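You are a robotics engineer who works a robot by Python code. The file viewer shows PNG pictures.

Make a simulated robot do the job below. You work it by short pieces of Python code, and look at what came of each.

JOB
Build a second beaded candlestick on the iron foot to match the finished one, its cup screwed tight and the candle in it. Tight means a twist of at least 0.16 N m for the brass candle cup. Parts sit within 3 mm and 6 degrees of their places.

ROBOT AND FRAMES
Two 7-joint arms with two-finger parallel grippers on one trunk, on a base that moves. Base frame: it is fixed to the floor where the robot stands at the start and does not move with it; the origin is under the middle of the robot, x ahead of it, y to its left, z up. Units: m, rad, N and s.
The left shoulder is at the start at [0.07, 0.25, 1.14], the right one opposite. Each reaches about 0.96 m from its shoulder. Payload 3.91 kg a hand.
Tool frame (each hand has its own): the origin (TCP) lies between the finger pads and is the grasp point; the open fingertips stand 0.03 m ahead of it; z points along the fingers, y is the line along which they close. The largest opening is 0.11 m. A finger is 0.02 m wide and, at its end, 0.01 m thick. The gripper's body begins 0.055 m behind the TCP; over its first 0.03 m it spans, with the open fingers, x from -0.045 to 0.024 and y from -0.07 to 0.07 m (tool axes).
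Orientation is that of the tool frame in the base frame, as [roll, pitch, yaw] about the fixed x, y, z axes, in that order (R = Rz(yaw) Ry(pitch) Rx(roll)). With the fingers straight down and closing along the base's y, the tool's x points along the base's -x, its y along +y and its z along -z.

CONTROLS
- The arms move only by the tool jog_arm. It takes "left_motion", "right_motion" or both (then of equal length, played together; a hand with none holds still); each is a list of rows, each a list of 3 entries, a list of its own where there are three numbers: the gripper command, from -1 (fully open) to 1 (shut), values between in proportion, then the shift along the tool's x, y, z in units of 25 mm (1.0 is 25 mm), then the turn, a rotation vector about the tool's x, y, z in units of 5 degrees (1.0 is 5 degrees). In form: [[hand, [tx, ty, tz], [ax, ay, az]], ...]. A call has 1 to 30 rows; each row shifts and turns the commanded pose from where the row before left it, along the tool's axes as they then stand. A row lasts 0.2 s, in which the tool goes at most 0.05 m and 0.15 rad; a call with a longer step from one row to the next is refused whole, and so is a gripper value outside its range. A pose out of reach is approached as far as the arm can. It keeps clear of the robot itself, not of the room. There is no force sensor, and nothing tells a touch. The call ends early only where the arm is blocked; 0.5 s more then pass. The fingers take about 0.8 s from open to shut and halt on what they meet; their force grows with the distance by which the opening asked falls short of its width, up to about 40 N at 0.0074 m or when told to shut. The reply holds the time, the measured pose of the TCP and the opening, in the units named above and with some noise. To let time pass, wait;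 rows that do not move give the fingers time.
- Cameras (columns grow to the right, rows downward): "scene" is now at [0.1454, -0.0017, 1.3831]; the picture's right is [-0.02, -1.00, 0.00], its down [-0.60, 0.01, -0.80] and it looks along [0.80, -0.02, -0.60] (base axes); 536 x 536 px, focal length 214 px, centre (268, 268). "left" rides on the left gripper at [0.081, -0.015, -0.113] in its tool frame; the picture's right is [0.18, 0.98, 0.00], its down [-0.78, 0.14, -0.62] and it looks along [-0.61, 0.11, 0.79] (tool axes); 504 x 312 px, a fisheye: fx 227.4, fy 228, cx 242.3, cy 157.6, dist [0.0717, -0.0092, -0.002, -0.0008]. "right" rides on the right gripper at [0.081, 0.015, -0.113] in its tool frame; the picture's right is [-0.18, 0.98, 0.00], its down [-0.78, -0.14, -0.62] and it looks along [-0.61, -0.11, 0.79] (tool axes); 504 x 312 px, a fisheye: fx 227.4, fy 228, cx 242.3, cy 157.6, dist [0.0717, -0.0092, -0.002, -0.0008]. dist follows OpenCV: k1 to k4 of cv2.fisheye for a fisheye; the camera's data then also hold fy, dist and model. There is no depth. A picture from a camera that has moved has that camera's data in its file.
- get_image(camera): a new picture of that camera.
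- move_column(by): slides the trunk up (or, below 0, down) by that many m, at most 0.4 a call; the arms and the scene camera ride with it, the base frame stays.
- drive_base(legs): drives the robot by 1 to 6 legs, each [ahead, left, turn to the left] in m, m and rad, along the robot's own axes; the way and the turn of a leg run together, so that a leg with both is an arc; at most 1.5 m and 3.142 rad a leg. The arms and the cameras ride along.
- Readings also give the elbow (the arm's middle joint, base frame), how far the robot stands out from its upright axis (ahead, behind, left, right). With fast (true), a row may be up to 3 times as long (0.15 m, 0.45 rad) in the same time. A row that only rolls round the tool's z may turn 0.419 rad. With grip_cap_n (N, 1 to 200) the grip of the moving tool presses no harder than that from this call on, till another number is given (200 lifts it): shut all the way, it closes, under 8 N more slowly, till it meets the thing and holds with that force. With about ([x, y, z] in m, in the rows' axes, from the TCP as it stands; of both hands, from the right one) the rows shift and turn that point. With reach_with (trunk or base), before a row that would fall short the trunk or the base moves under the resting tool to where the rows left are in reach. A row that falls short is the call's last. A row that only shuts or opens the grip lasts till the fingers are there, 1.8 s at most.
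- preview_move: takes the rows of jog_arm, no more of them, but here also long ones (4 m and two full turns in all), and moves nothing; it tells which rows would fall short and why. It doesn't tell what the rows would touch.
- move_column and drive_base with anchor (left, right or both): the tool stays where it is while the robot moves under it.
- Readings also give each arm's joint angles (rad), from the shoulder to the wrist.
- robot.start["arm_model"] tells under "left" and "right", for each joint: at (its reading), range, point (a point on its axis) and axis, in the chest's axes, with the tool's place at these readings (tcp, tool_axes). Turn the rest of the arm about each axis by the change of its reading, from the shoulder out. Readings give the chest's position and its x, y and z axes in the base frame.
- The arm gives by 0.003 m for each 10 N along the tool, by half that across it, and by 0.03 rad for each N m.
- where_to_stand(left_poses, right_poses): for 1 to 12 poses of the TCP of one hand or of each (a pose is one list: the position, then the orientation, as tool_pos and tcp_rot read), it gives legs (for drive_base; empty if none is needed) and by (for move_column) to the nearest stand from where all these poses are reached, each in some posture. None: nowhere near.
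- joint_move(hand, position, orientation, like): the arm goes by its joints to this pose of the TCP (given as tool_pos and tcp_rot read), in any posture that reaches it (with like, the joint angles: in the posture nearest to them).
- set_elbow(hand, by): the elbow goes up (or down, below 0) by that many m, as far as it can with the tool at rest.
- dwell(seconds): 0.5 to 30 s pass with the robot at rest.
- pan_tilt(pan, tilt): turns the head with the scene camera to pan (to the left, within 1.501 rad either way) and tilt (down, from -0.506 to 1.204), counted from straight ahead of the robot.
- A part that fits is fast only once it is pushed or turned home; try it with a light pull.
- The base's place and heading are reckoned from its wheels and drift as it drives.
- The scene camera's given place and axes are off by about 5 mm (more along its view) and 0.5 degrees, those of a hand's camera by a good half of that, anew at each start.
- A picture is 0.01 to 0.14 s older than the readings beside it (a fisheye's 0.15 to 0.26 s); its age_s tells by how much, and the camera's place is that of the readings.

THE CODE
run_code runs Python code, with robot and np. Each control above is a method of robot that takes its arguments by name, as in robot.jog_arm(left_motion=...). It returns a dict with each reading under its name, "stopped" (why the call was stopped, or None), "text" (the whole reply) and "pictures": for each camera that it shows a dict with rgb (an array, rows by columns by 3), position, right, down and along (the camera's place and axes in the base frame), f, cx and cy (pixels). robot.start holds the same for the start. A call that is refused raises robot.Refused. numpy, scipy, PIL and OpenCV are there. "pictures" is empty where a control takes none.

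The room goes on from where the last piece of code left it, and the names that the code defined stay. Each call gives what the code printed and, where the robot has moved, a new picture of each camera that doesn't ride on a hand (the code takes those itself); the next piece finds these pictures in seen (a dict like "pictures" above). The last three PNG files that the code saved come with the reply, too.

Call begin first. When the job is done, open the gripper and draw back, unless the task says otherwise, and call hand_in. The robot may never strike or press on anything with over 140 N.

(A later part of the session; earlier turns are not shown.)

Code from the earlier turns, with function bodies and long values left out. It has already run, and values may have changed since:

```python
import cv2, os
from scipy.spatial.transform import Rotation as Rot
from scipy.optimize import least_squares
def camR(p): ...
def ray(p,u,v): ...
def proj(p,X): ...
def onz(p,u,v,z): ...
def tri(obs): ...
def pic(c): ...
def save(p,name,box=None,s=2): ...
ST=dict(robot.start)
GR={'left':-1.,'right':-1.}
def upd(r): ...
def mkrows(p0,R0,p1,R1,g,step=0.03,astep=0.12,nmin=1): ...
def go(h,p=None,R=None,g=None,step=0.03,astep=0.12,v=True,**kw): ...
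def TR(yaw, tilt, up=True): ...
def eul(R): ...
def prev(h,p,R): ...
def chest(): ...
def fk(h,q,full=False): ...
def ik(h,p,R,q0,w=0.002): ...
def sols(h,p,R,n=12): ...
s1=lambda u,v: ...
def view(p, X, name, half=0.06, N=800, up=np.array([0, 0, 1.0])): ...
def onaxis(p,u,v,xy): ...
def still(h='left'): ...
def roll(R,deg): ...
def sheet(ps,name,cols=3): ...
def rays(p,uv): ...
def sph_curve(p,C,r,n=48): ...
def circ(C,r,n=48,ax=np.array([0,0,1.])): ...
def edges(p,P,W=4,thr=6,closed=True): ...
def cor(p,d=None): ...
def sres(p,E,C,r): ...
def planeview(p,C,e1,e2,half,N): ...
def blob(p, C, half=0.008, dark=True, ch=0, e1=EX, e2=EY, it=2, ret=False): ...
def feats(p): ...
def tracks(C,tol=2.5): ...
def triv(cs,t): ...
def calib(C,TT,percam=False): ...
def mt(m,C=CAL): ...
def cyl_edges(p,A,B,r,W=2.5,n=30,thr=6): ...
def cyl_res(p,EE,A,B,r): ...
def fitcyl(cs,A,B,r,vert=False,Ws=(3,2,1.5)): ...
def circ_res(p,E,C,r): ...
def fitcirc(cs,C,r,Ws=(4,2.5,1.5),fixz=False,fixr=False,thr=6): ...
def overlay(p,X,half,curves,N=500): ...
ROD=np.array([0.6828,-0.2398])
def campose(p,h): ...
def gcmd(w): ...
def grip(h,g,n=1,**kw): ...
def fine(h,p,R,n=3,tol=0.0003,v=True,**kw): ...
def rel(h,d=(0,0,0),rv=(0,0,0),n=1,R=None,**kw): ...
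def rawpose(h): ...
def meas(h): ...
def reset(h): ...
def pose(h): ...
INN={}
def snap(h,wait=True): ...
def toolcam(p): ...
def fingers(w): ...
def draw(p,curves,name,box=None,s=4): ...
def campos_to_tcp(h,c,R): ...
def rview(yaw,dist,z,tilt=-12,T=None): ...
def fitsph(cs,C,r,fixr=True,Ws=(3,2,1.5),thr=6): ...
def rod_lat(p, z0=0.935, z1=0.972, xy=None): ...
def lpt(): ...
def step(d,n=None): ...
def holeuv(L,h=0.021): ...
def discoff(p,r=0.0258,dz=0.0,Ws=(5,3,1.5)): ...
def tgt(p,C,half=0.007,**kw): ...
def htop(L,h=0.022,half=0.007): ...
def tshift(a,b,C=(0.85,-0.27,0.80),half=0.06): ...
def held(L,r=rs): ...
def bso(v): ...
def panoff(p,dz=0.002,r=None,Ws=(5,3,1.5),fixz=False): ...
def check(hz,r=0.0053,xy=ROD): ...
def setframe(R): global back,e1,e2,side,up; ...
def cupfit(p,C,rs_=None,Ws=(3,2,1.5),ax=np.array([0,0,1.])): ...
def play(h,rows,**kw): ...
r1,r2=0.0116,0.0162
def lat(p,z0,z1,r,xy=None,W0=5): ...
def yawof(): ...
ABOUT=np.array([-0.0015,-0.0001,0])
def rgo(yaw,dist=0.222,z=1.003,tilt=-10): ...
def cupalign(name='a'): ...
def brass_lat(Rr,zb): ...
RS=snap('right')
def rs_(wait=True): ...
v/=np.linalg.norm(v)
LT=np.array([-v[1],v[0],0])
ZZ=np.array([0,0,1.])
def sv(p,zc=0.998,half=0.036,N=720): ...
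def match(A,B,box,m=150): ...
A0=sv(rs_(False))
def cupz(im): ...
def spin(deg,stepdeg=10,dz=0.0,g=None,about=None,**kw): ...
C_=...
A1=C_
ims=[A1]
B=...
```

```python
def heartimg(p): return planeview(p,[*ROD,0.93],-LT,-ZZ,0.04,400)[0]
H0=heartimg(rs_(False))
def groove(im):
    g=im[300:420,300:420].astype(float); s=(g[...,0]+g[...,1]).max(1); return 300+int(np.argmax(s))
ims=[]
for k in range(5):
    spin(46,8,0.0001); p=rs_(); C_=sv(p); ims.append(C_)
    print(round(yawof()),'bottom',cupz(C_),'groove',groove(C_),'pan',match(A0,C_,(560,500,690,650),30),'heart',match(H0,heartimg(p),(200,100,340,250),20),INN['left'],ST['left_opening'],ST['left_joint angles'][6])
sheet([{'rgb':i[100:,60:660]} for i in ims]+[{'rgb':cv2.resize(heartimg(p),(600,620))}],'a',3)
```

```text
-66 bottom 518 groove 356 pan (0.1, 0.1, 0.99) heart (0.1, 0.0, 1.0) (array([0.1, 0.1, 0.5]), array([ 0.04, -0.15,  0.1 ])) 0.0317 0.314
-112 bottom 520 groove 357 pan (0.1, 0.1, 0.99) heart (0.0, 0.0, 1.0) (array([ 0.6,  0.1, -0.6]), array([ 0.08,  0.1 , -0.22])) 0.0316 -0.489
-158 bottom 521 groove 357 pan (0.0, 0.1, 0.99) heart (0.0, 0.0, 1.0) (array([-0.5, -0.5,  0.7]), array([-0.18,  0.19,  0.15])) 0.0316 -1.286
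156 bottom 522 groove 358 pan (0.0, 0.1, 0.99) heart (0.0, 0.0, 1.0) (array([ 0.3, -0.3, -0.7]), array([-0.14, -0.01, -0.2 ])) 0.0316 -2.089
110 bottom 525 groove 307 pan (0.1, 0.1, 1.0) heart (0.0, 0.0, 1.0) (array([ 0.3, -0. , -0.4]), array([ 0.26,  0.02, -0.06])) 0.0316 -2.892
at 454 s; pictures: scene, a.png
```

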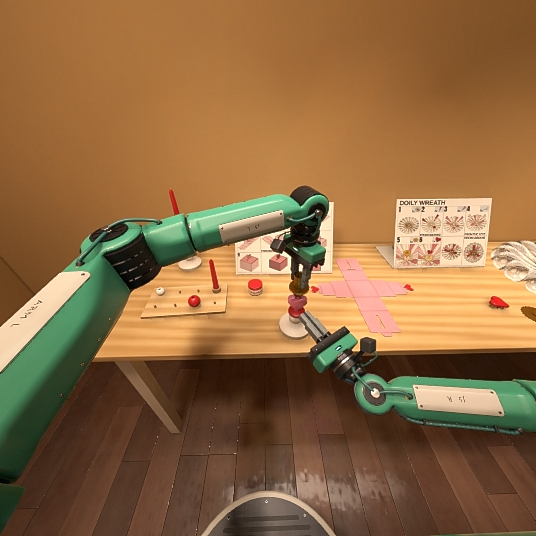

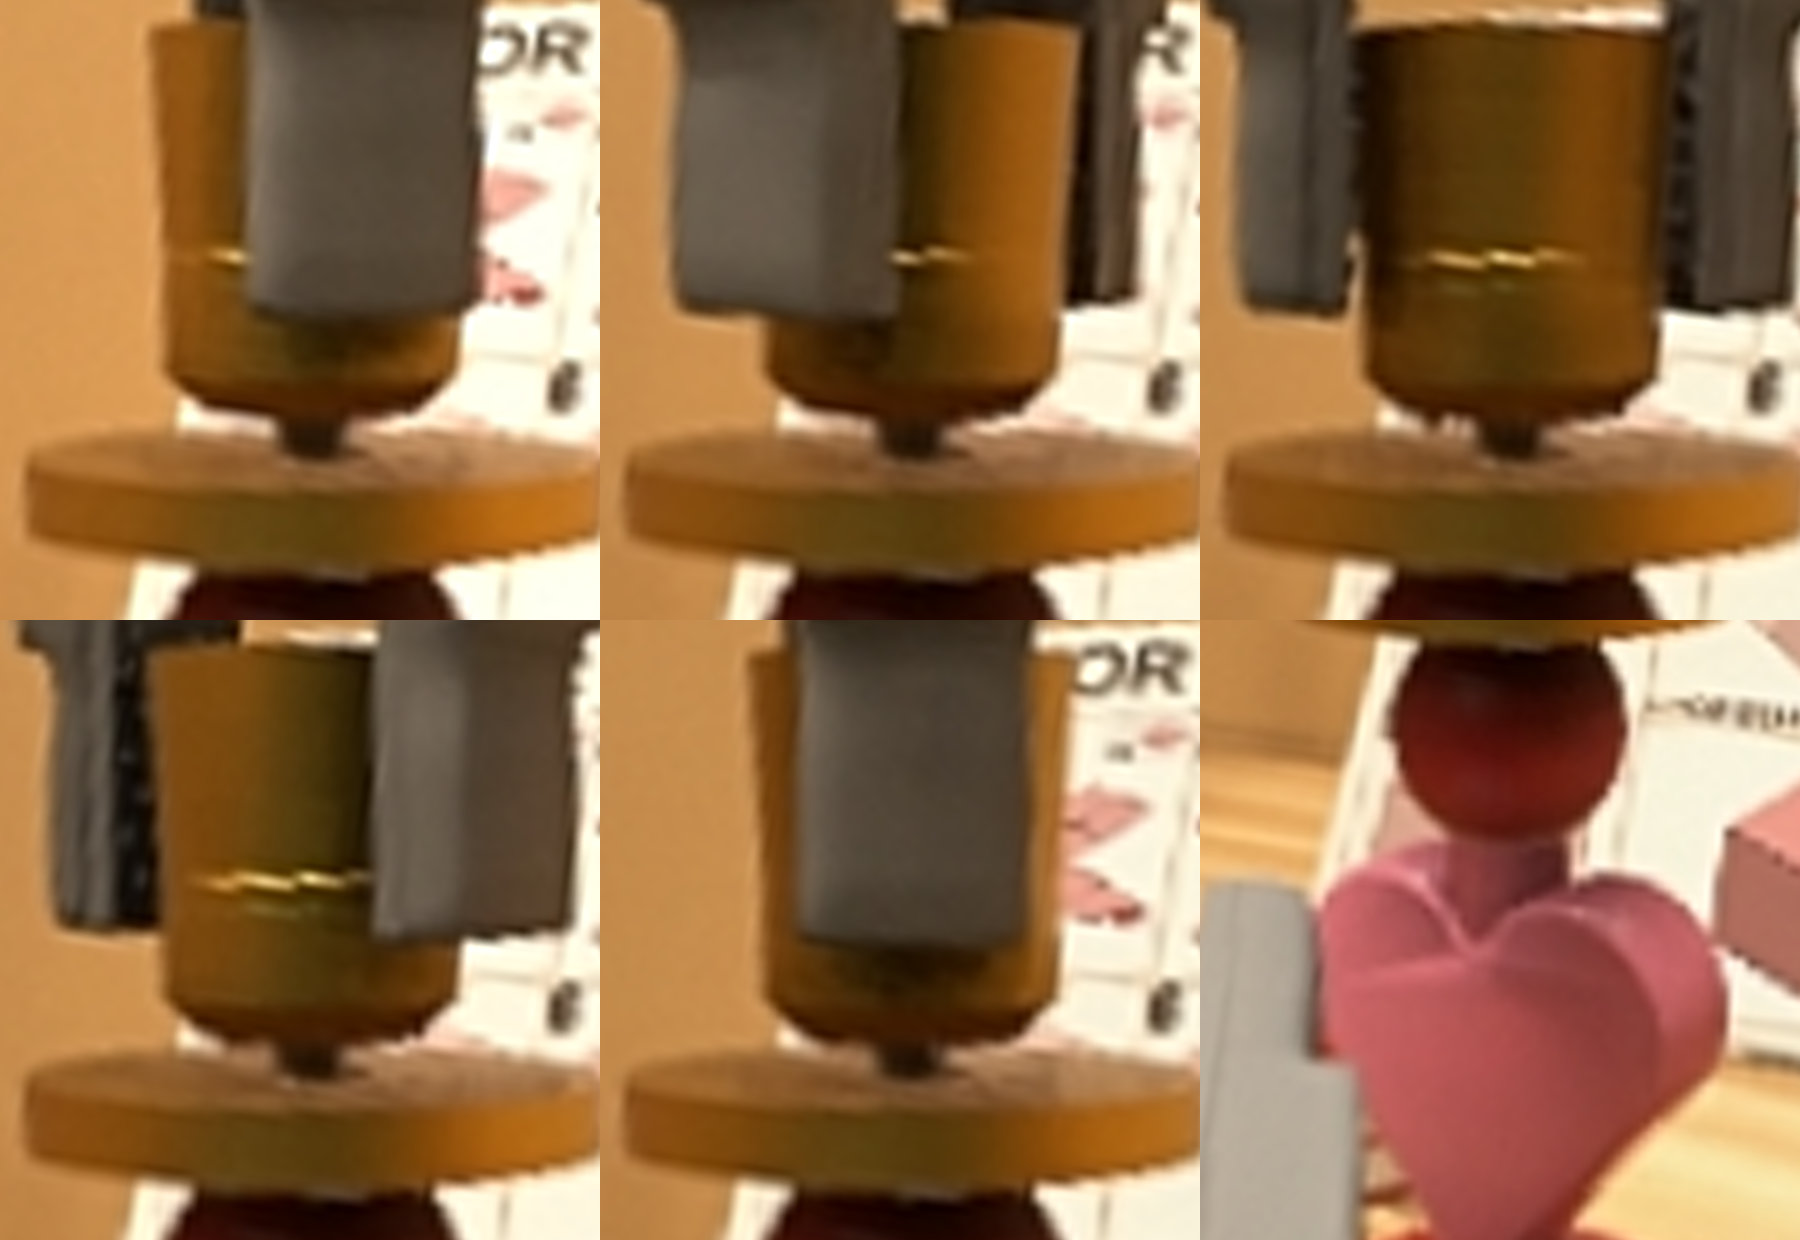

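```python
step([0,0,0.001],1)
grip('left',gcmd(0.046))
p=rs_(); F=sv(p); print('released',cupz(F))
play('left',[[GR['left'],(ABOUT/0.025).tolist(),[0,0,0]]]); ABOUT=np.zeros(3)
spin(-320,20); print(ST['left_joint angles'])
def cupin(L=None):
    L=L or snap('left'); c=cupfit(L,L['tp']+L['tR']@[0.0015,0.0014,0.0]); return np.round(L['tR'].T@(c-L['tp'])*1000,2)
L=snap('left'); print(cupin(L)); G=sv(rs_(False))
sheet([{'rgb':i[100:,60:660]} for i in (F,G)],'a',2)
draw(L,[circ(L['tp']+L['tR']@[0.0015,0.0014,0],r1),circ(L['tp']+L['tR']@[0.0015,0.0014,0],r2)],'b',(180,70,320,200),6);
```

```text
left opening 0.0468
released 525
[1.745, 0.033, -1.613, 1.302, -1.396, 1.58, 2.681]
[0.32 0.43 2.86]
at 460 s; pictures: scene, a.png, b.png
```

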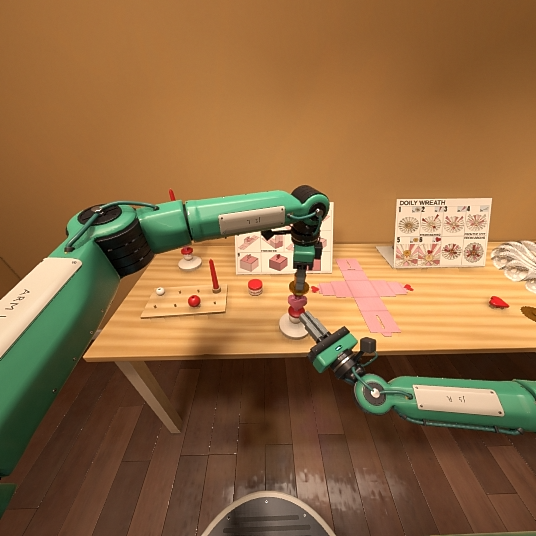

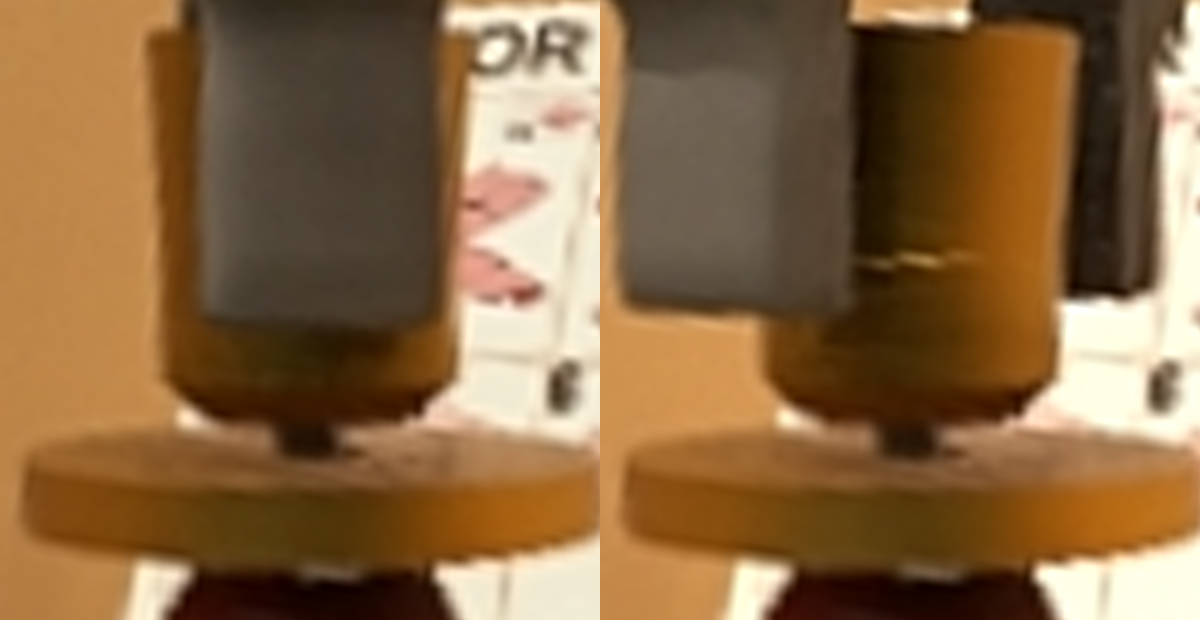

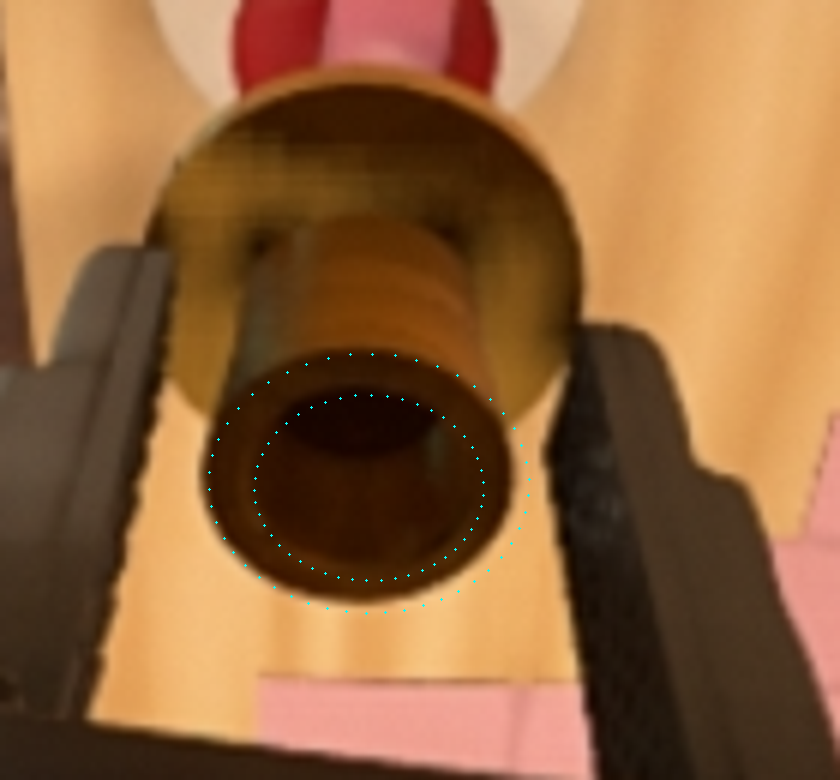

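```python
def rimxy(L,z=0.001):
    import io,contextlib
    C=L['tp']+L['tR']@[0.0015,0.0008,z]
    with contextlib.redirect_stdout(io.StringIO()): c,r=fitcirc([L],C,0.016,fixz=True,Ws=(3,2,1.5))
    return (L['tR'].T@(c-L['tp']))[:2]*1000,r*2000
def centre(angles):
    A=[];b=[]
    for a in angles:
        if a: spin(a,20)
        L=snap('left'); xy,d=rimxy(L); R=L['tR']; print(round(yawof()),np.round(xy,2),round(d,1))
        A.append(np.c_[np.eye(2),R[:2,:2].T]); b.append(xy)
    s=np.linalg.lstsq(np.vstack(A),np.concatenate(b),rcond=None)[0]; print('axis in view',s[:2],'world offset of cup',s[2:],'res',np.round(np.concatenate(b)-np.vstack(A)@s,2))
    return s
s=centre([0,90,90,90,-90,-90,-90])
```

```text
70 [1.6  0.17] 31.9
-20 [0.5  0.88] 32.5
-110 [1.18 1.45] 32.1
160 [0.59 0.82] 32.2
-110 [0.96 0.96] 32.1
-20 [0.75 0.88] 32.6
70 [0.3  0.74] 32.1
axis in view [0.8741 0.8351] world offset of cup [-0.2469  0.0366] res [ 0.77 -0.42 -0.13 -0.01  0.25  0.37 -0.53  0.03  0.04 -0.12  0.12 -0.
 -0.53  0.15]
at 472 s; pictures: scene
```

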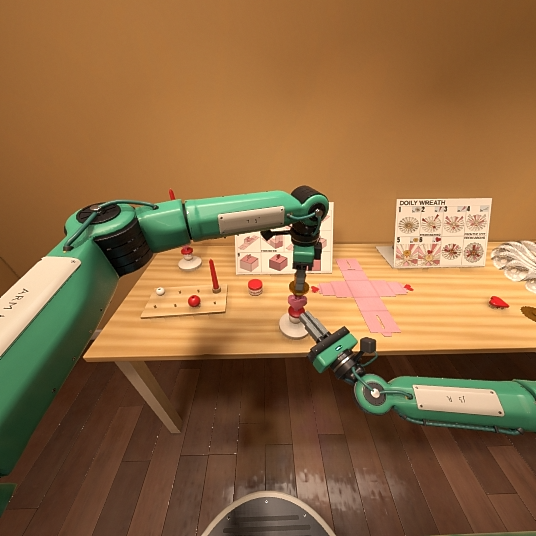

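```python
def heartdiff(p): return round(float(np.abs(heartimg(p)[130:330,200:380].astype(float)-H0[130:330,200:380]).mean()),1)
def stroke(n=8,deg=40,cap=10,feed=0.0013):
    grip('left',1,grip_cap_n=cap); ims=[]; ok=True
    for k in range(n):
        spin(deg,8,feed*deg/360); p=rs_(); C_=sv(p); ims.append(C_); hm=match(H0,heartimg(p),(200,100,340,250),20)
        print(round(yawof()),'bottom',cupz(C_),'groove',groove(C_),'pan',match(A0,C_,(560,500,690,650),30),'heart',hm,heartdiff(p),INN['left'],ST['left_opening'])
        if abs(hm[0])>0.3 or hm[2]<0.97: ok=False; break
    return ims,ok
ims,ok=stroke()
if ok: grip('left',gcmd(0.046))
p=rs_()
sheet([{'rgb':i[100:,60:660]} for i in (ims[0],sv(p))]+[{'rgb':cv2.resize(heartimg(p),(600,620))}],'a',3)
```

```text
left opening 0.0322
30 bottom 527 groove 359 pan (0.0, 0.0, 0.99) heart (0.0, 0.0, 1.0) 8.5 (array([-1.2,  0.6,  0.5]), array([ 0.14,  0.15, -0.31])) 0.0322
-10 bottom 527 groove 364 pan (-0.1, 0.0, 0.99) heart (-0.1, 0.0, 1.0) 3.3 (array([-0.4, -0.3, -0.3]), array([-0.21, -0.1 , -0.04])) 0.0322
-50 bottom 529 groove 363 pan (0.0, 0.0, 1.0) heart (0.0, 0.0, 1.0) 4.3 (array([0.4, 0.3, 0. ]), array([ 0.26, -0.2 ,  0.07])) 0.0322
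-90 bottom 529 groove 319 pan (0.0, -0.1, 1.0) heart (0.0, -0.1, 1.0) 2.6 (array([ 0.2, -1.1, -0. ]), array([ 0.08, -0.01, -0.07])) 0.0322
-130 bottom 531 groove 366 pan (0.0, 0.0, 0.99) heart (0.0, 0.0, 1.0) 3.8 (array([ 0.7, -0. , -0.1]), array([-0.1 ,  0.14,  0.26])) 0.0322
-170 bottom 532 groove 367 pan (0.0, 0.0, 0.99) heart (0.0, -0.1, 1.0) 1.7 (array([-1. , -0. ,  0.1]), array([-0.16, -0.26, -0.13])) 0.0322
150 bottom 534 groove 372 pan (0.0, 0.0, 1.0) heart (0.0, 0.0, 1.0) 3.1 (array([0.7, 0.3, 0.6]), array([ 0.09,  0.21, -0.25])) 0.0322
110 bottom 535 groove 303 pan (-0.1, 0.0, 1.0) heart (-0.1, 0.0, 1.0) 4.1 (array([-0.3, -0.4, -0.3]), array([-0.07,  0.12,  0.2 ])) 0.0322
left opening 0.0462
at 490 s; pictures: scene, a.png
```

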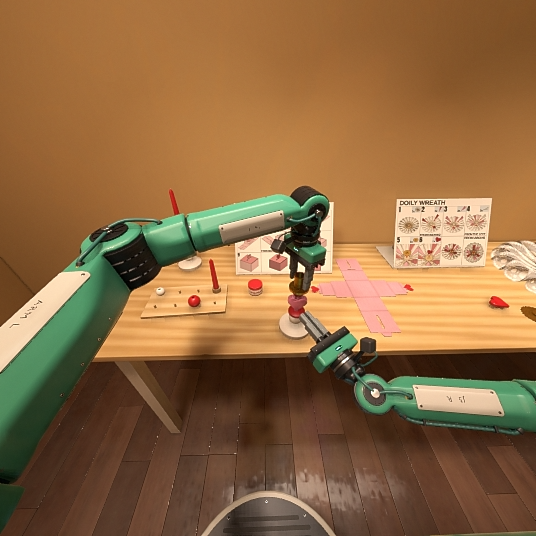

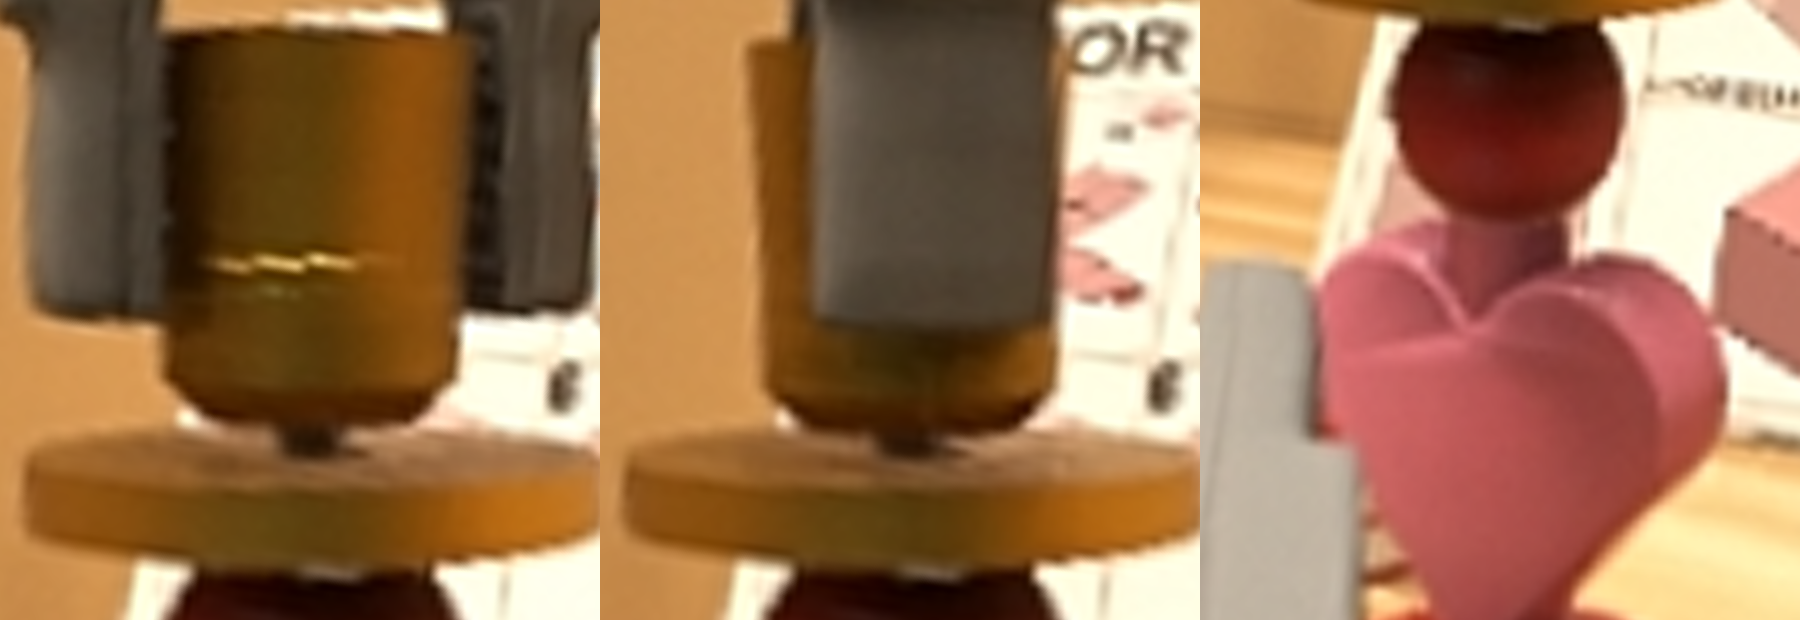

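```python
def topz(im):
    g=im[60:220,372:440,2].astype(float).mean(1); return 60+int(np.argmin(np.gradient(g)))
spin(-320,20); L=snap('left'); print(rimxy(L),topz(sv(rs_(False))))
ims,ok=stroke(8,40,10,0.00125)
if ok: grip('left',gcmd(0.046))
p=rs_()
sheet([{'rgb':i[100:,60:660]} for i in (ims[0],sv(p))]+[{'rgb':cv2.resize(heartimg(p),(600,620))}],'a',3)
```

```text
(array([2.2191, 1.8308]), np.float64(31.7018628606232)) 132
left opening 0.0326
30 bottom 536 groove 376 pan (-0.1, -0.1, 0.99) heart (0.0, -0.1, 1.0) 6.4 (array([-0.1,  0.8,  0.2]), array([-0.02,  0.19, -0.25])) 0.0321
-10 bottom 539 groove 376 pan (0.0, 0.0, 0.99) heart (0.0, 0.0, 1.0) 3.4 (array([ 0.4, -0.2, -0.2]), array([0.15, 0.07, 0.15])) 0.0321
-50 bottom 540 groove 377 pan (0.0, 0.0, 1.0) heart (0.0, 0.0, 1.0) 3.0 (array([ 1. ,  0.8, -0.4]), array([ 0.22, -0.21, -0.26])) 0.0321
-90 bottom 540 groove 300 pan (0.0, 0.0, 1.0) heart (0.0, 0.0, 1.0) 9.3 (array([ 1. ,  0.1, -0.9]), array([ 0.02,  0.09, -0.2 ])) 0.0321
-130 bottom 540 groove 375 pan (-0.1, -0.1, 0.99) heart (-0.1, -0.1, 1.0) 10.1 (array([0.6, 0.4, 1. ]), array([-0.21, -0.27,  0.07])) 0.0321
-170 bottom 543 groove 381 pan (-0.1, -0.1, 0.99) heart (-0.1, -0.1, 1.0) 3.7 (array([-0.5, -0.5, -0.1]), array([-0.05, -0.01,  0.1 ])) 0.0321
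150 bottom 546 groove 384 pan (0.2, 0.0, 0.99) heart (0.1, 0.0, 1.0) 5.9 (array([-0.4, -1.2,  1. ]), array([0.03, 0.14, 0.05])) 0.0321
110 bottom 549 groove 353 pan (0.0, 0.0, 1.0) heart (0.0, 0.0, 1.0) 6.2 (array([-0.7,  0.1, -0.4]), array([-0.  , -0.07, -0.25])) 0.0321
left opening 0.0465
at 511 s; pictures: scene, a.png
```

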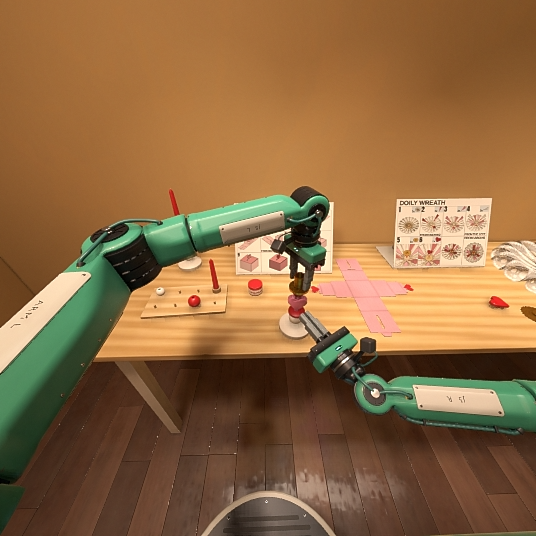

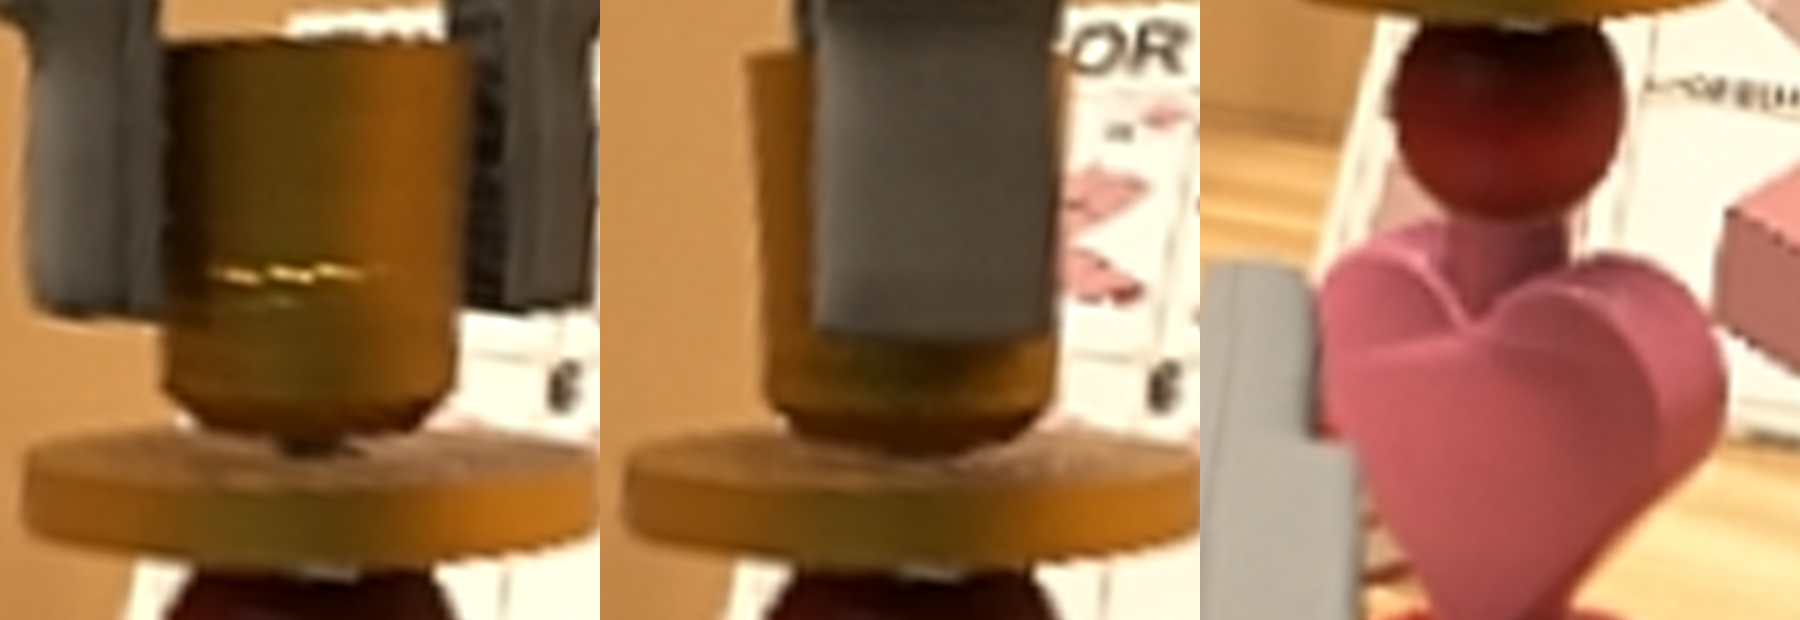

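```python
spin(-320,20); L=snap('left'); print(rimxy(L),topz(sv(rs_(False))))
ims,ok=stroke(20,16,10,0.00125)
if ok: grip('left',gcmd(0.046))
p=rs_()
sheet([{'rgb':i[100:,60:660]} for i in (ims[0],sv(p))]+[{'rgb':cv2.resize(heartimg(p),(600,620))}],'a',3)
```

```text
(array([3.0999, 1.0359]), np.float64(31.241783597879415)) 148
left opening 0.0321
54 bottom 547 groove 385 pan (-0.2, -0.1, 0.99) heart (-0.1, 0.0, 1.0) 3.8 (array([ 0.5, -0.8, -0.3]), array([ 0.04, -0.13, -0.14])) 0.0321
38 bottom 548 groove 384 pan (0.0, 0.0, 0.99) heart (0.0, 0.0, 1.0) 2.6 (array([-0.2,  0.3,  0. ]), array([-0.01,  0.01,  0.04])) 0.032
22 bottom 549 groove 387 pan (0.0, 0.0, 0.99) heart (0.0, 0.0, 1.0) 4.4 (array([0. , 0. , 0.3]), array([0.04, 0.04, 0.26])) 0.032
6 bottom 550 groove 386 pan (0.0, 0.0, 0.99) heart (0.0, 0.0, 1.0) 5.3 (array([ 0.4,  0.1, -0.2]), array([ 0.12,  0.01, -0.14])) 0.032
-10 bottom 550 groove 389 pan (0.0, 0.0, 0.99) heart (0.0, 0.0, 1.0) 2.0 (array([ 0.1,  0.4, -0.6]), array([ 0.09,  0.14, -0.14])) 0.032
-26 bottom 550 groove 390 pan (0.1, 0.1, 0.99) heart (0.0, 0.0, 1.0) 6.5 (array([-0. , -0.2,  0.4]), array([0.13, 0.06, 0.3 ])) 0.032
-42 bottom 551 groove 391 pan (0.0, 0.1, 0.99) heart (0.0, 0.0, 1.0) 12.2 (array([ 0.3,  0. , -0.4]), array([-0.17, -0.22, -0.1 ])) 0.0321
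-58 bottom 551 groove 387 pan (0.0, 0.0, 1.0) heart (0.0, 0.0, 1.0) 2.4 (array([ 0.7,  0.8, -0.6]), array([-0.06, -0.04, -0.18])) 0.0321
-74 bottom 552 groove 300 pan (0.0, 0.1, 1.0) heart (0.0, 0.0, 1.0) 4.3 (array([-0. , -0. , -0.5]), array([ 0.24, -0.07,  0.08])) 0.0321
-90 bottom 555 groove 306 pan (0.2, 0.2, 0.99) heart (0.1, 0.0, 1.0) 8.4 (array([-0.1, -0.2,  0. ]), array([-0.05, -0.02, -0.03])) 0.0321
-106 bottom 556 groove 388 pan (0.2, 0.1, 0.99) heart (0.1, 0.0, 1.0) 6.5 (array([-0. , -0.2, -0.1]), array([-0.12,  0.05, -0.08])) 0.032
-122 bottom 556 groove 393 pan (0.1, 0.1, 0.99) heart (0.1, 0.0, 1.0) 2.7 (array([ 0.1, -0.1,  1.1]), array([ 0.09, -0.11, -0.12])) 0.032
-138 bottom 556 groove 394 pan (0.1, 0.0, 0.99) heart (0.1, 0.0, 1.0) 12.7 (array([ 0.3, -0.4, -0.1]), array([-0.13,  0.02,  0.05])) 0.0321
-154 bottom 553 groove 393 pan (-0.1, -0.1, 0.98) heart (0.0, 0.0, 1.0) 8.7 (array([-0.2, -0.1,  0.3]), array([-0.05, -0.12, -0.03])) 0.0321
-170 bottom 555 groove 394 pan (0.0, -0.1, 0.99) heart (0.0, 0.0, 1.0) 7.0 (array([-0.3, -0.1, -0.8]), array([-0.11,  0.09,  0.18])) 0.0321
174 bottom 556 groove 394 pan (0.0, 0.0, 0.99) heart (0.0, 0.0, 1.0) 4.7 (array([ 0.2,  0.1, -0. ]), array([-0.01,  0.11,  0.04])) 0.032
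158 bottom 556 groove 392 pan (0.0, -0.1, 0.99) heart (0.0, 0.0, 1.0) 1.8 (array([ 0. , -0.2,  0.3]), array([ 0.01,  0.15, -0.18])) 0.032
142 bottom 556 groove 392 pan (-0.1, -0.1, 0.99) heart (0.0, -0.1, 1.0) 2.3 (array([-0.5, -0.5, -0. ]), array([0.15, 0.08, 0.21])) 0.032
126 bottom 559 groove 397 pan (-0.1, -0.1, 1.0) heart (-0.1, 0.0, 1.0) 4.5 (array([-0.4, -0.8,  0.5]), array([-0.28, -0.01, -0.05])) 0.0321
110 bottom 558 groove 301 pan (0.0, -0.1, 1.0) heart (0.0, -0.1, 1.0) 2.5 (array([-0.1, -0.3, -1.1]), array([-0.04,  0.04,  0.07])) 0.0321
left opening 0.0466
at 542 s; pictures: scene, a.png
```

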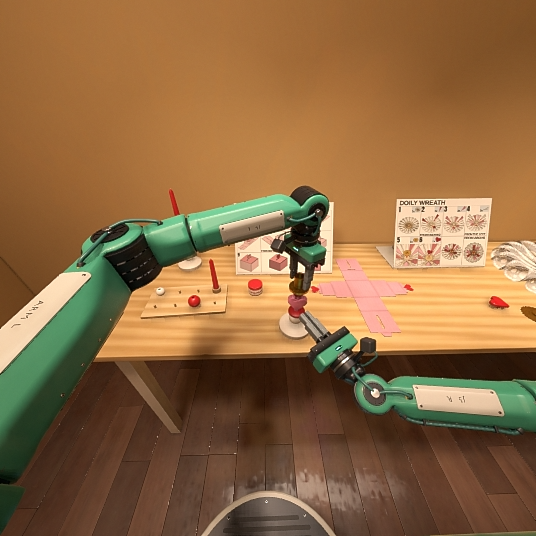

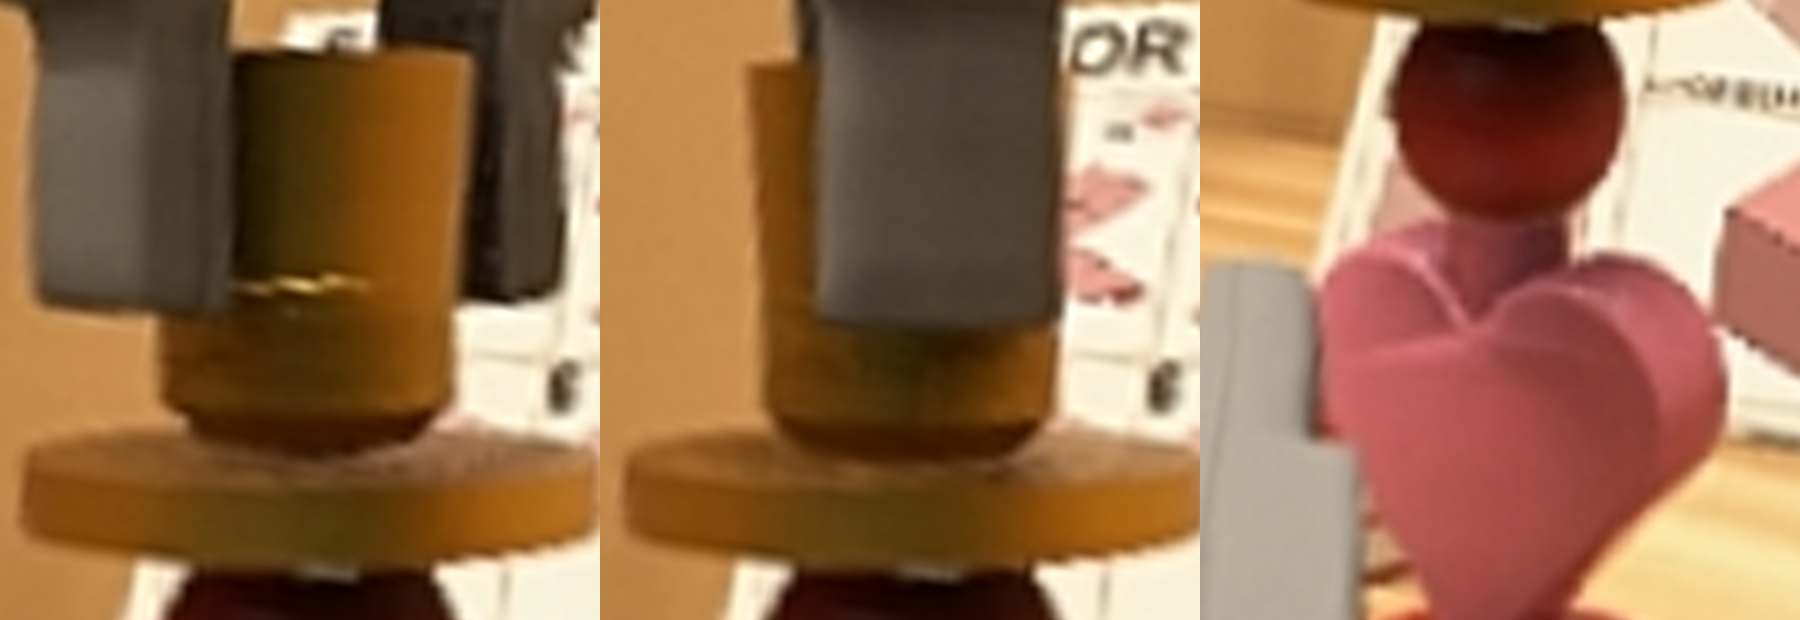

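```python
spin(-320,20,0.0025); L=snap('left'); print(rimxy(L),topz(sv(rs_(False))))
ims,ok=stroke(26,12,10,0.00125)
if ok: grip('left',gcmd(0.046))
p=rs_()
sheet([{'rgb':i[100:,60:660]} for i in (ims[0],sv(p))]+[{'rgb':cv2.resize(heartimg(p),(600,620))}],'a',3)
```

```text
(array([1.5639, 0.8211]), np.float64(31.96758952885178)) 156
left opening 0.0327
58 bottom 559 groove 395 pan (0.1, 0.0, 0.99) heart (0.0, 0.0, 1.0) 1.9 (array([-0.9,  0.2, -1.4]), array([ 0.01, -0.1 , -0.21])) 0.0322
46 bottom 559 groove 397 pan (0.1, 0.0, 0.99) heart (0.0, 0.0, 1.0) 2.7 (array([ 0. , -0.3,  0.3]), array([0.02, 0.04, 0.18])) 0.0322
34 bottom 559 groove 400 pan (0.1, 0.0, 0.99) heart (0.0, 0.0, 1.0) 8.4 (array([-0.3,  0.3, -0.4]), array([-0.04,  0.16, -0.08])) 0.0322
22 bottom 559 groove 399 pan (0.1, 0.0, 0.99) heart (0.0, 0.0, 1.0) 9.1 (array([ 0.3,  0.5, -0.4]), array([-0.  ,  0.04, -0.19])) 0.0322
10 bottom 559 groove 399 pan (0.1, 0.0, 0.99) heart (0.0, 0.0, 1.0) 8.3 (array([-0.3,  0.6,  0.8]), array([0.15, 0.07, 0.2 ])) 0.0322
-2 bottom 559 groove 402 pan (0.1, 0.0, 0.99) heart (0.0, 0.0, 1.0) 6.7 (array([0. , 0.5, 0.2]), array([ 0.04, -0.  ,  0.01])) 0.0322
-14 bottom 559 groove 401 pan (0.1, 0.1, 0.99) heart (0.1, 0.0, 1.0) 8.9 (array([-0.2,  0.5, -0. ]), array([-0.15, -0.13, -0.06])) 0.0324
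-26 bottom 559 groove 399 pan (0.1, 0.0, 0.99) heart (0.0, 0.0, 1.0) 9.5 (array([ 0.2, -1. , -0.5]), array([-0.02,  0.2 ,  0.28])) 0.031
-38 bottom 559 groove 400 pan (0.1, 0.0, 0.99) heart (0.0, 0.0, 1.0) 5.9 (array([ 0.4, -0.4, -0.8]), array([ 0.11, -0.26, -0.2 ])) 0.0311
-50 bottom 558 groove 399 pan (0.1, 0.0, 1.0) heart (0.0, 0.0, 1.0) 4.7 (array([ 0.4, -0.2,  0.3]), array([ 0.02, -0.08,  0.01])) 0.0311
-62 bottom 559 groove 396 pan (0.1, 0.0, 0.99) heart (0.0, 0.0, 0.99) 13.5 (array([-0.1,  0.3,  0.8]), array([-0.13,  0.11,  0.17])) 0.0314
-74 bottom 559 groove 362 pan (0.2, 0.1, 0.99) heart (0.0, 0.1, 0.99) 7.9 (array([ 0.1, -0.2,  0. ]), array([ 0.19,  0.02, -0.11])) 0.0314
-86 bottom 559 groove 338 pan (0.1, 0.2, 0.99) heart (0.0, 0.2, 0.99) 16.3 (array([-0.1,  0.3, -0.4]), array([-0.2 , -0.  ,  0.06])) 0.0317
-98 bottom 559 groove 347 pan (0.2, 0.1, 0.99) heart (0.0, 0.2, 0.99) 9.0 (array([ 0.1, -0. ,  0. ]), array([-0.03, -0.02,  0.1 ])) 0.0317
-110 bottom 559 groove 400 pan (0.1, 0.2, 0.99) heart (-0.1, 0.2, 0.99) 7.1 (array([ 0.1, -0.1,  0.2]), array([-0.34,  0.2 ,  0.08])) 0.0316
-122 bottom 559 groove 398 pan (0.1, 0.1, 0.99) heart (-0.1, 0.3, 0.99) 12.4 (array([0.1, 0.3, 0.2]), array([-0.06, -0.1 ,  0.07])) 0.0316
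-134 bottom 559 groove 401 pan (0.2, 0.2, 0.98) heart (0.0, 0.5, 0.99) 9.9 (array([-0.5, -0.5, -0.5]), array([ 0.04, -0.07,  0.11])) 0.0325
-146 bottom 559 groove 401 pan (0.2, 0.3, 0.98) heart (0.0, 0.5, 0.98) 14.9 (array([ 0.3, -0.3,  0.2]), array([ 0.13,  0.09, -0.25])) 0.0323
-158 bottom 559 groove 402 pan (0.2, 0.2, 0.98) heart (-0.1, 0.5, 0.98) 10.1 (array([1.1, 0. , 1.4]), array([-0.35, -0.12, -0.05])) 0.0312
-170 bottom 559 groove 400 pan (0.1, 0.2, 0.98) heart (-0.2, 0.5, 0.98) 12.0 (array([-0.2,  1.3, -0.1]), array([-0.01,  0.03, -0.01])) 0.0323
178 bottom 559 groove 401 pan (0.2, 0.3, 0.98) heart (-0.1, 0.6, 0.98) 12.3 (array([-0. , -0.9, -0.3]), array([0.13, 0.16, 0.12])) 0.0325
166 bottom 559 groove 405 pan (0.2, 0.3, 0.98) heart (-0.1, 0.6, 0.98) 11.9 (array([-0.4, -0.5,  0.3]), array([ 0.05, -0.23, -0.4 ])) 0.0315
154 bottom 559 groove 401 pan (0.2, 0.3, 0.98) heart (-0.1, 0.7, 0.97) 12.9 (array([ 0.4, -0.6, -0.6]), array([0.23, 0.08, 0.44])) 0.032
142 bottom 559 groove 403 pan (-0.4, 0.4, 0.97) heart (-0.7, 0.8, 0.96) 16.3 (array([-0.6,  0.6,  0.7]), array([-0.27,  0.11, -0.05])) 0.0326
at 580 s; pictures: scene, a.png
```

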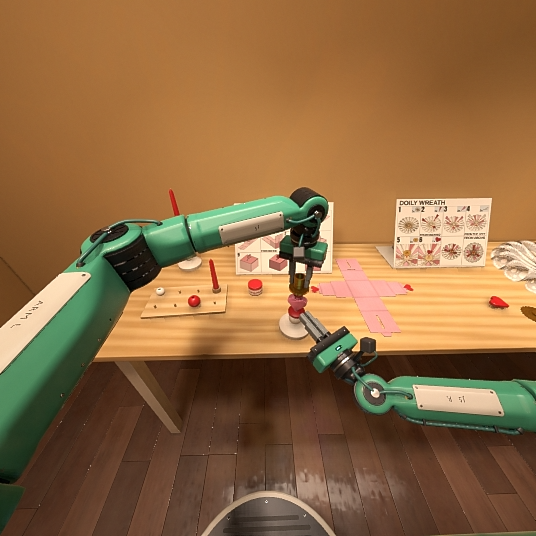

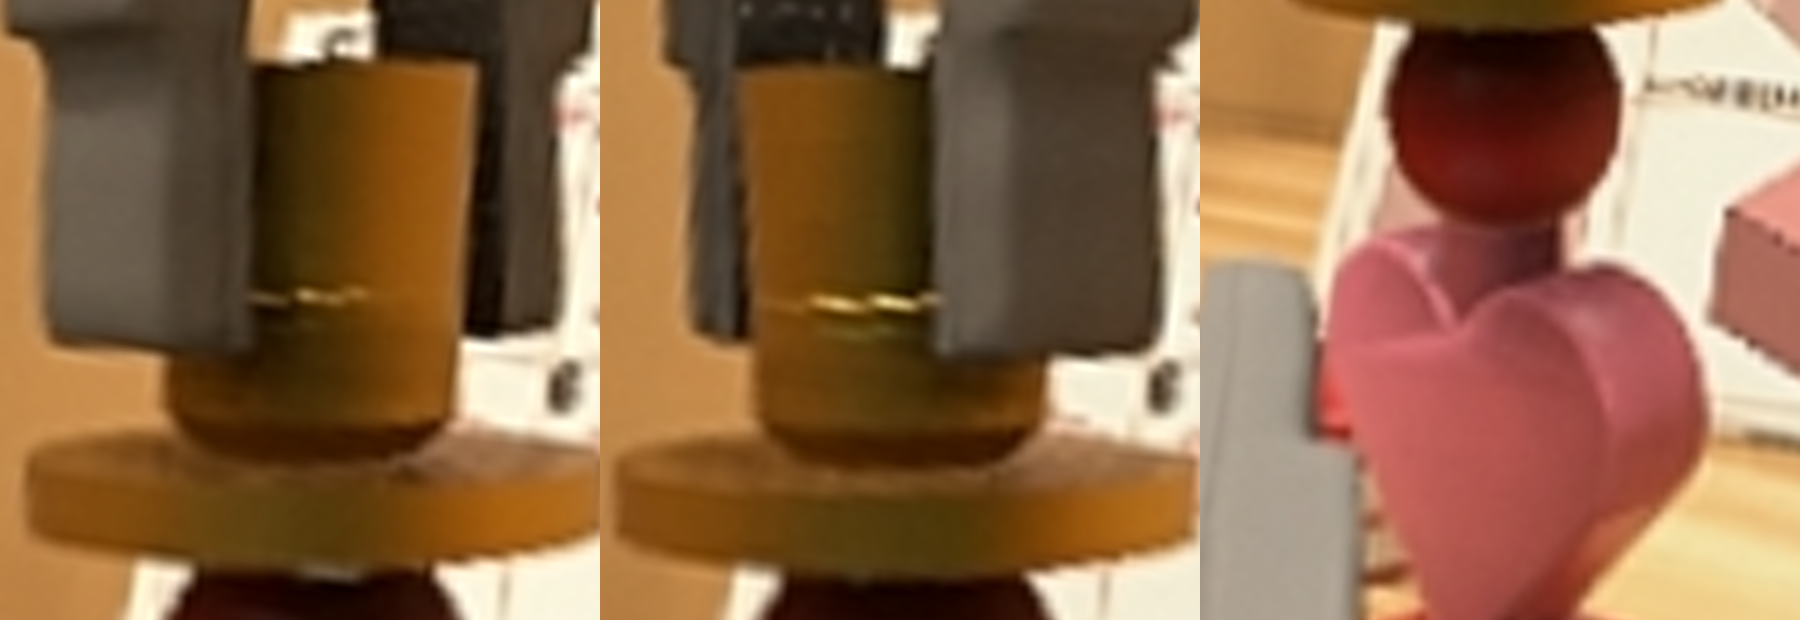

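```python
def camrot(a,b):
    # rotation (deg, + clockwise from above) of the left camera between two pictures, from the still background
    ga,gb=[cv2.cvtColor(p['rgb'],cv2.COLOR_RGB2GRAY) for p in (a,b)]
    ga,gb=[cv2.createCLAHE(3.0,(6,4)).apply(g) for g in (ga,gb)]
    m=np.zeros_like(ga); m[4:172,40:465]=255; m[60:,140:350]=0; m[:,175:310]=0
    p0=cv2.goodFeaturesToTrack(ga,300,0.01,5,mask=m); p1,st,er=cv2.calcOpticalFlowPyrLK(ga,gb,p0,None,winSize=(17,17),maxLevel=2)
    p0=p0[st[:,0]>0,0];p1=p1[st[:,0]>0,0]
    R=camR(a); o=np.array(a['position']); d0=rays(a,p0)@R.T; d1=rays(a,p1)@R.T
    ok=d0[:,2]<-0.25; d0=d0[ok];d1=d1[ok]
    P=o+d0*((0.80-o[2])/d0[:,2])[:,None]
    nrm=np.array([0.981,-0.189]); off_=(P[:,:2]-[0.7188,0.4056])@nrm
    fl=off_<0.0; P[fl]=o+d0[fl]*((0.0-o[2])/d0[fl,2])[:,None]
    c=a['tp']
    def f(x):
        Rw=Rot.from_rotvec(x[:3]).as_matrix(); o2=c+Rw@(o-c)+x[3:]
        d=(P-o2)@Rw; d/=np.linalg.norm(d,axis=1)[:,None]
        return np.r_[((d-d1)*228).ravel(),x[3:]/0.002*0.1]
    s=least_squares(f,np.zeros(6),loss='cauchy',f_scale=0.15,x_scale=0.001)
    return np.round(-np.degrees(s.x[2]),3),np.round(np.degrees(s.x[:2]),2),np.round(s.x[3:]*1000,2),len(P)
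La=snap('left'); j0=ST['left_joint angles']; La2=snap('left'); print('noise',camrot(La,La2))
grip('left',gcmd(0.046)); Lb=snap('left'); print('spring-back',camrot(La2,Lb),j0[6],ST['left_joint angles'][6])
sheet([La,Lb],'a',2)
p=rs_(); print(topz(sv(p)))
```

```text
noise (np.float64(0.01), array([-0.02,  0.  ]), array([-0.04,  0.08,  0.  ]), 133)
left opening 0.0463
spring-back (np.float64(0.012), array([-0. , -0.1]), array([ 0.17,  0.51, -0.21]), 130) -2.334 -2.335
163
at 582 s; pictures: scene, a.png
```

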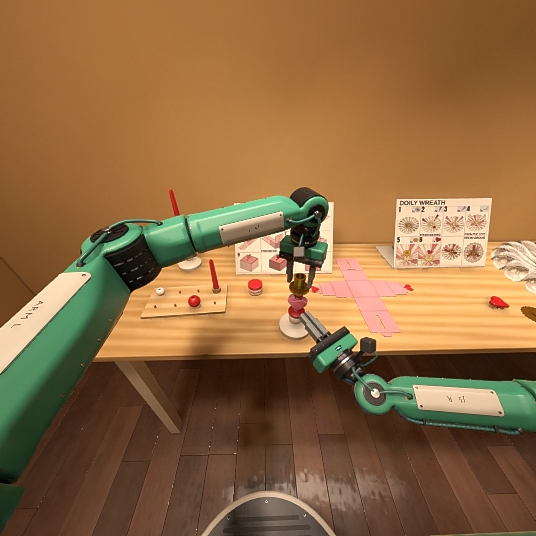

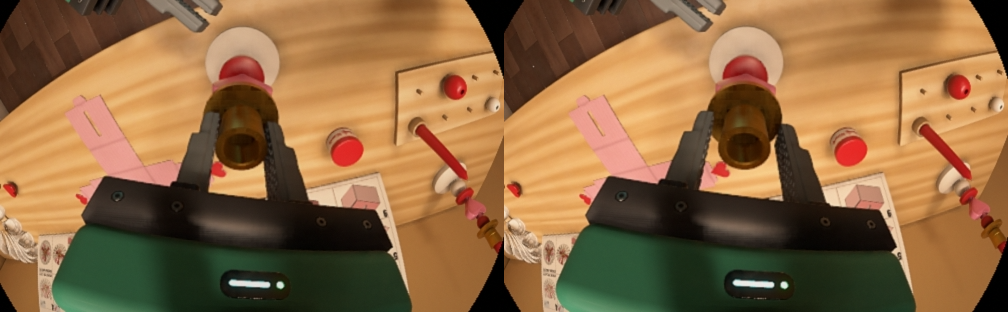

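```python
step([0,0,0.006],2)
def sliptest(cap,push):
    grip('left',1,grip_cap_n=cap); A=sv(rs_()); 
    step([0,0,-push],6); B=sv(rs_(False)); B2=sv(rs_()); robot.dwell(seconds=2); B3=sv(rs_())
    box=(430,330,610,440)
    print('cap',cap,'push',push*1000,'finger moved',[match(A,b,box) for b in (B,B2,B3)],INN['left'])
    grip('left',gcmd(0.036)); C=sv(rs_()); 
    return A,B,C
A,B,C=sliptest(10,0.008)
sheet([{'rgb':i[100:,60:660]} for i in (A,B,C)],'a',3)
```

```text
left opening 0.0325
cap 10 push 8.0 finger moved [(0.5, 2.4, 0.98), (0.4, 3.6, 0.98), (0.3, 3.8, 0.98)] (array([ 0.3, -0.7,  3.9]), array([ 0.14, -0.12, -0.02]))
left opening 0.0359
at 591 s; pictures: scene, a.png
```

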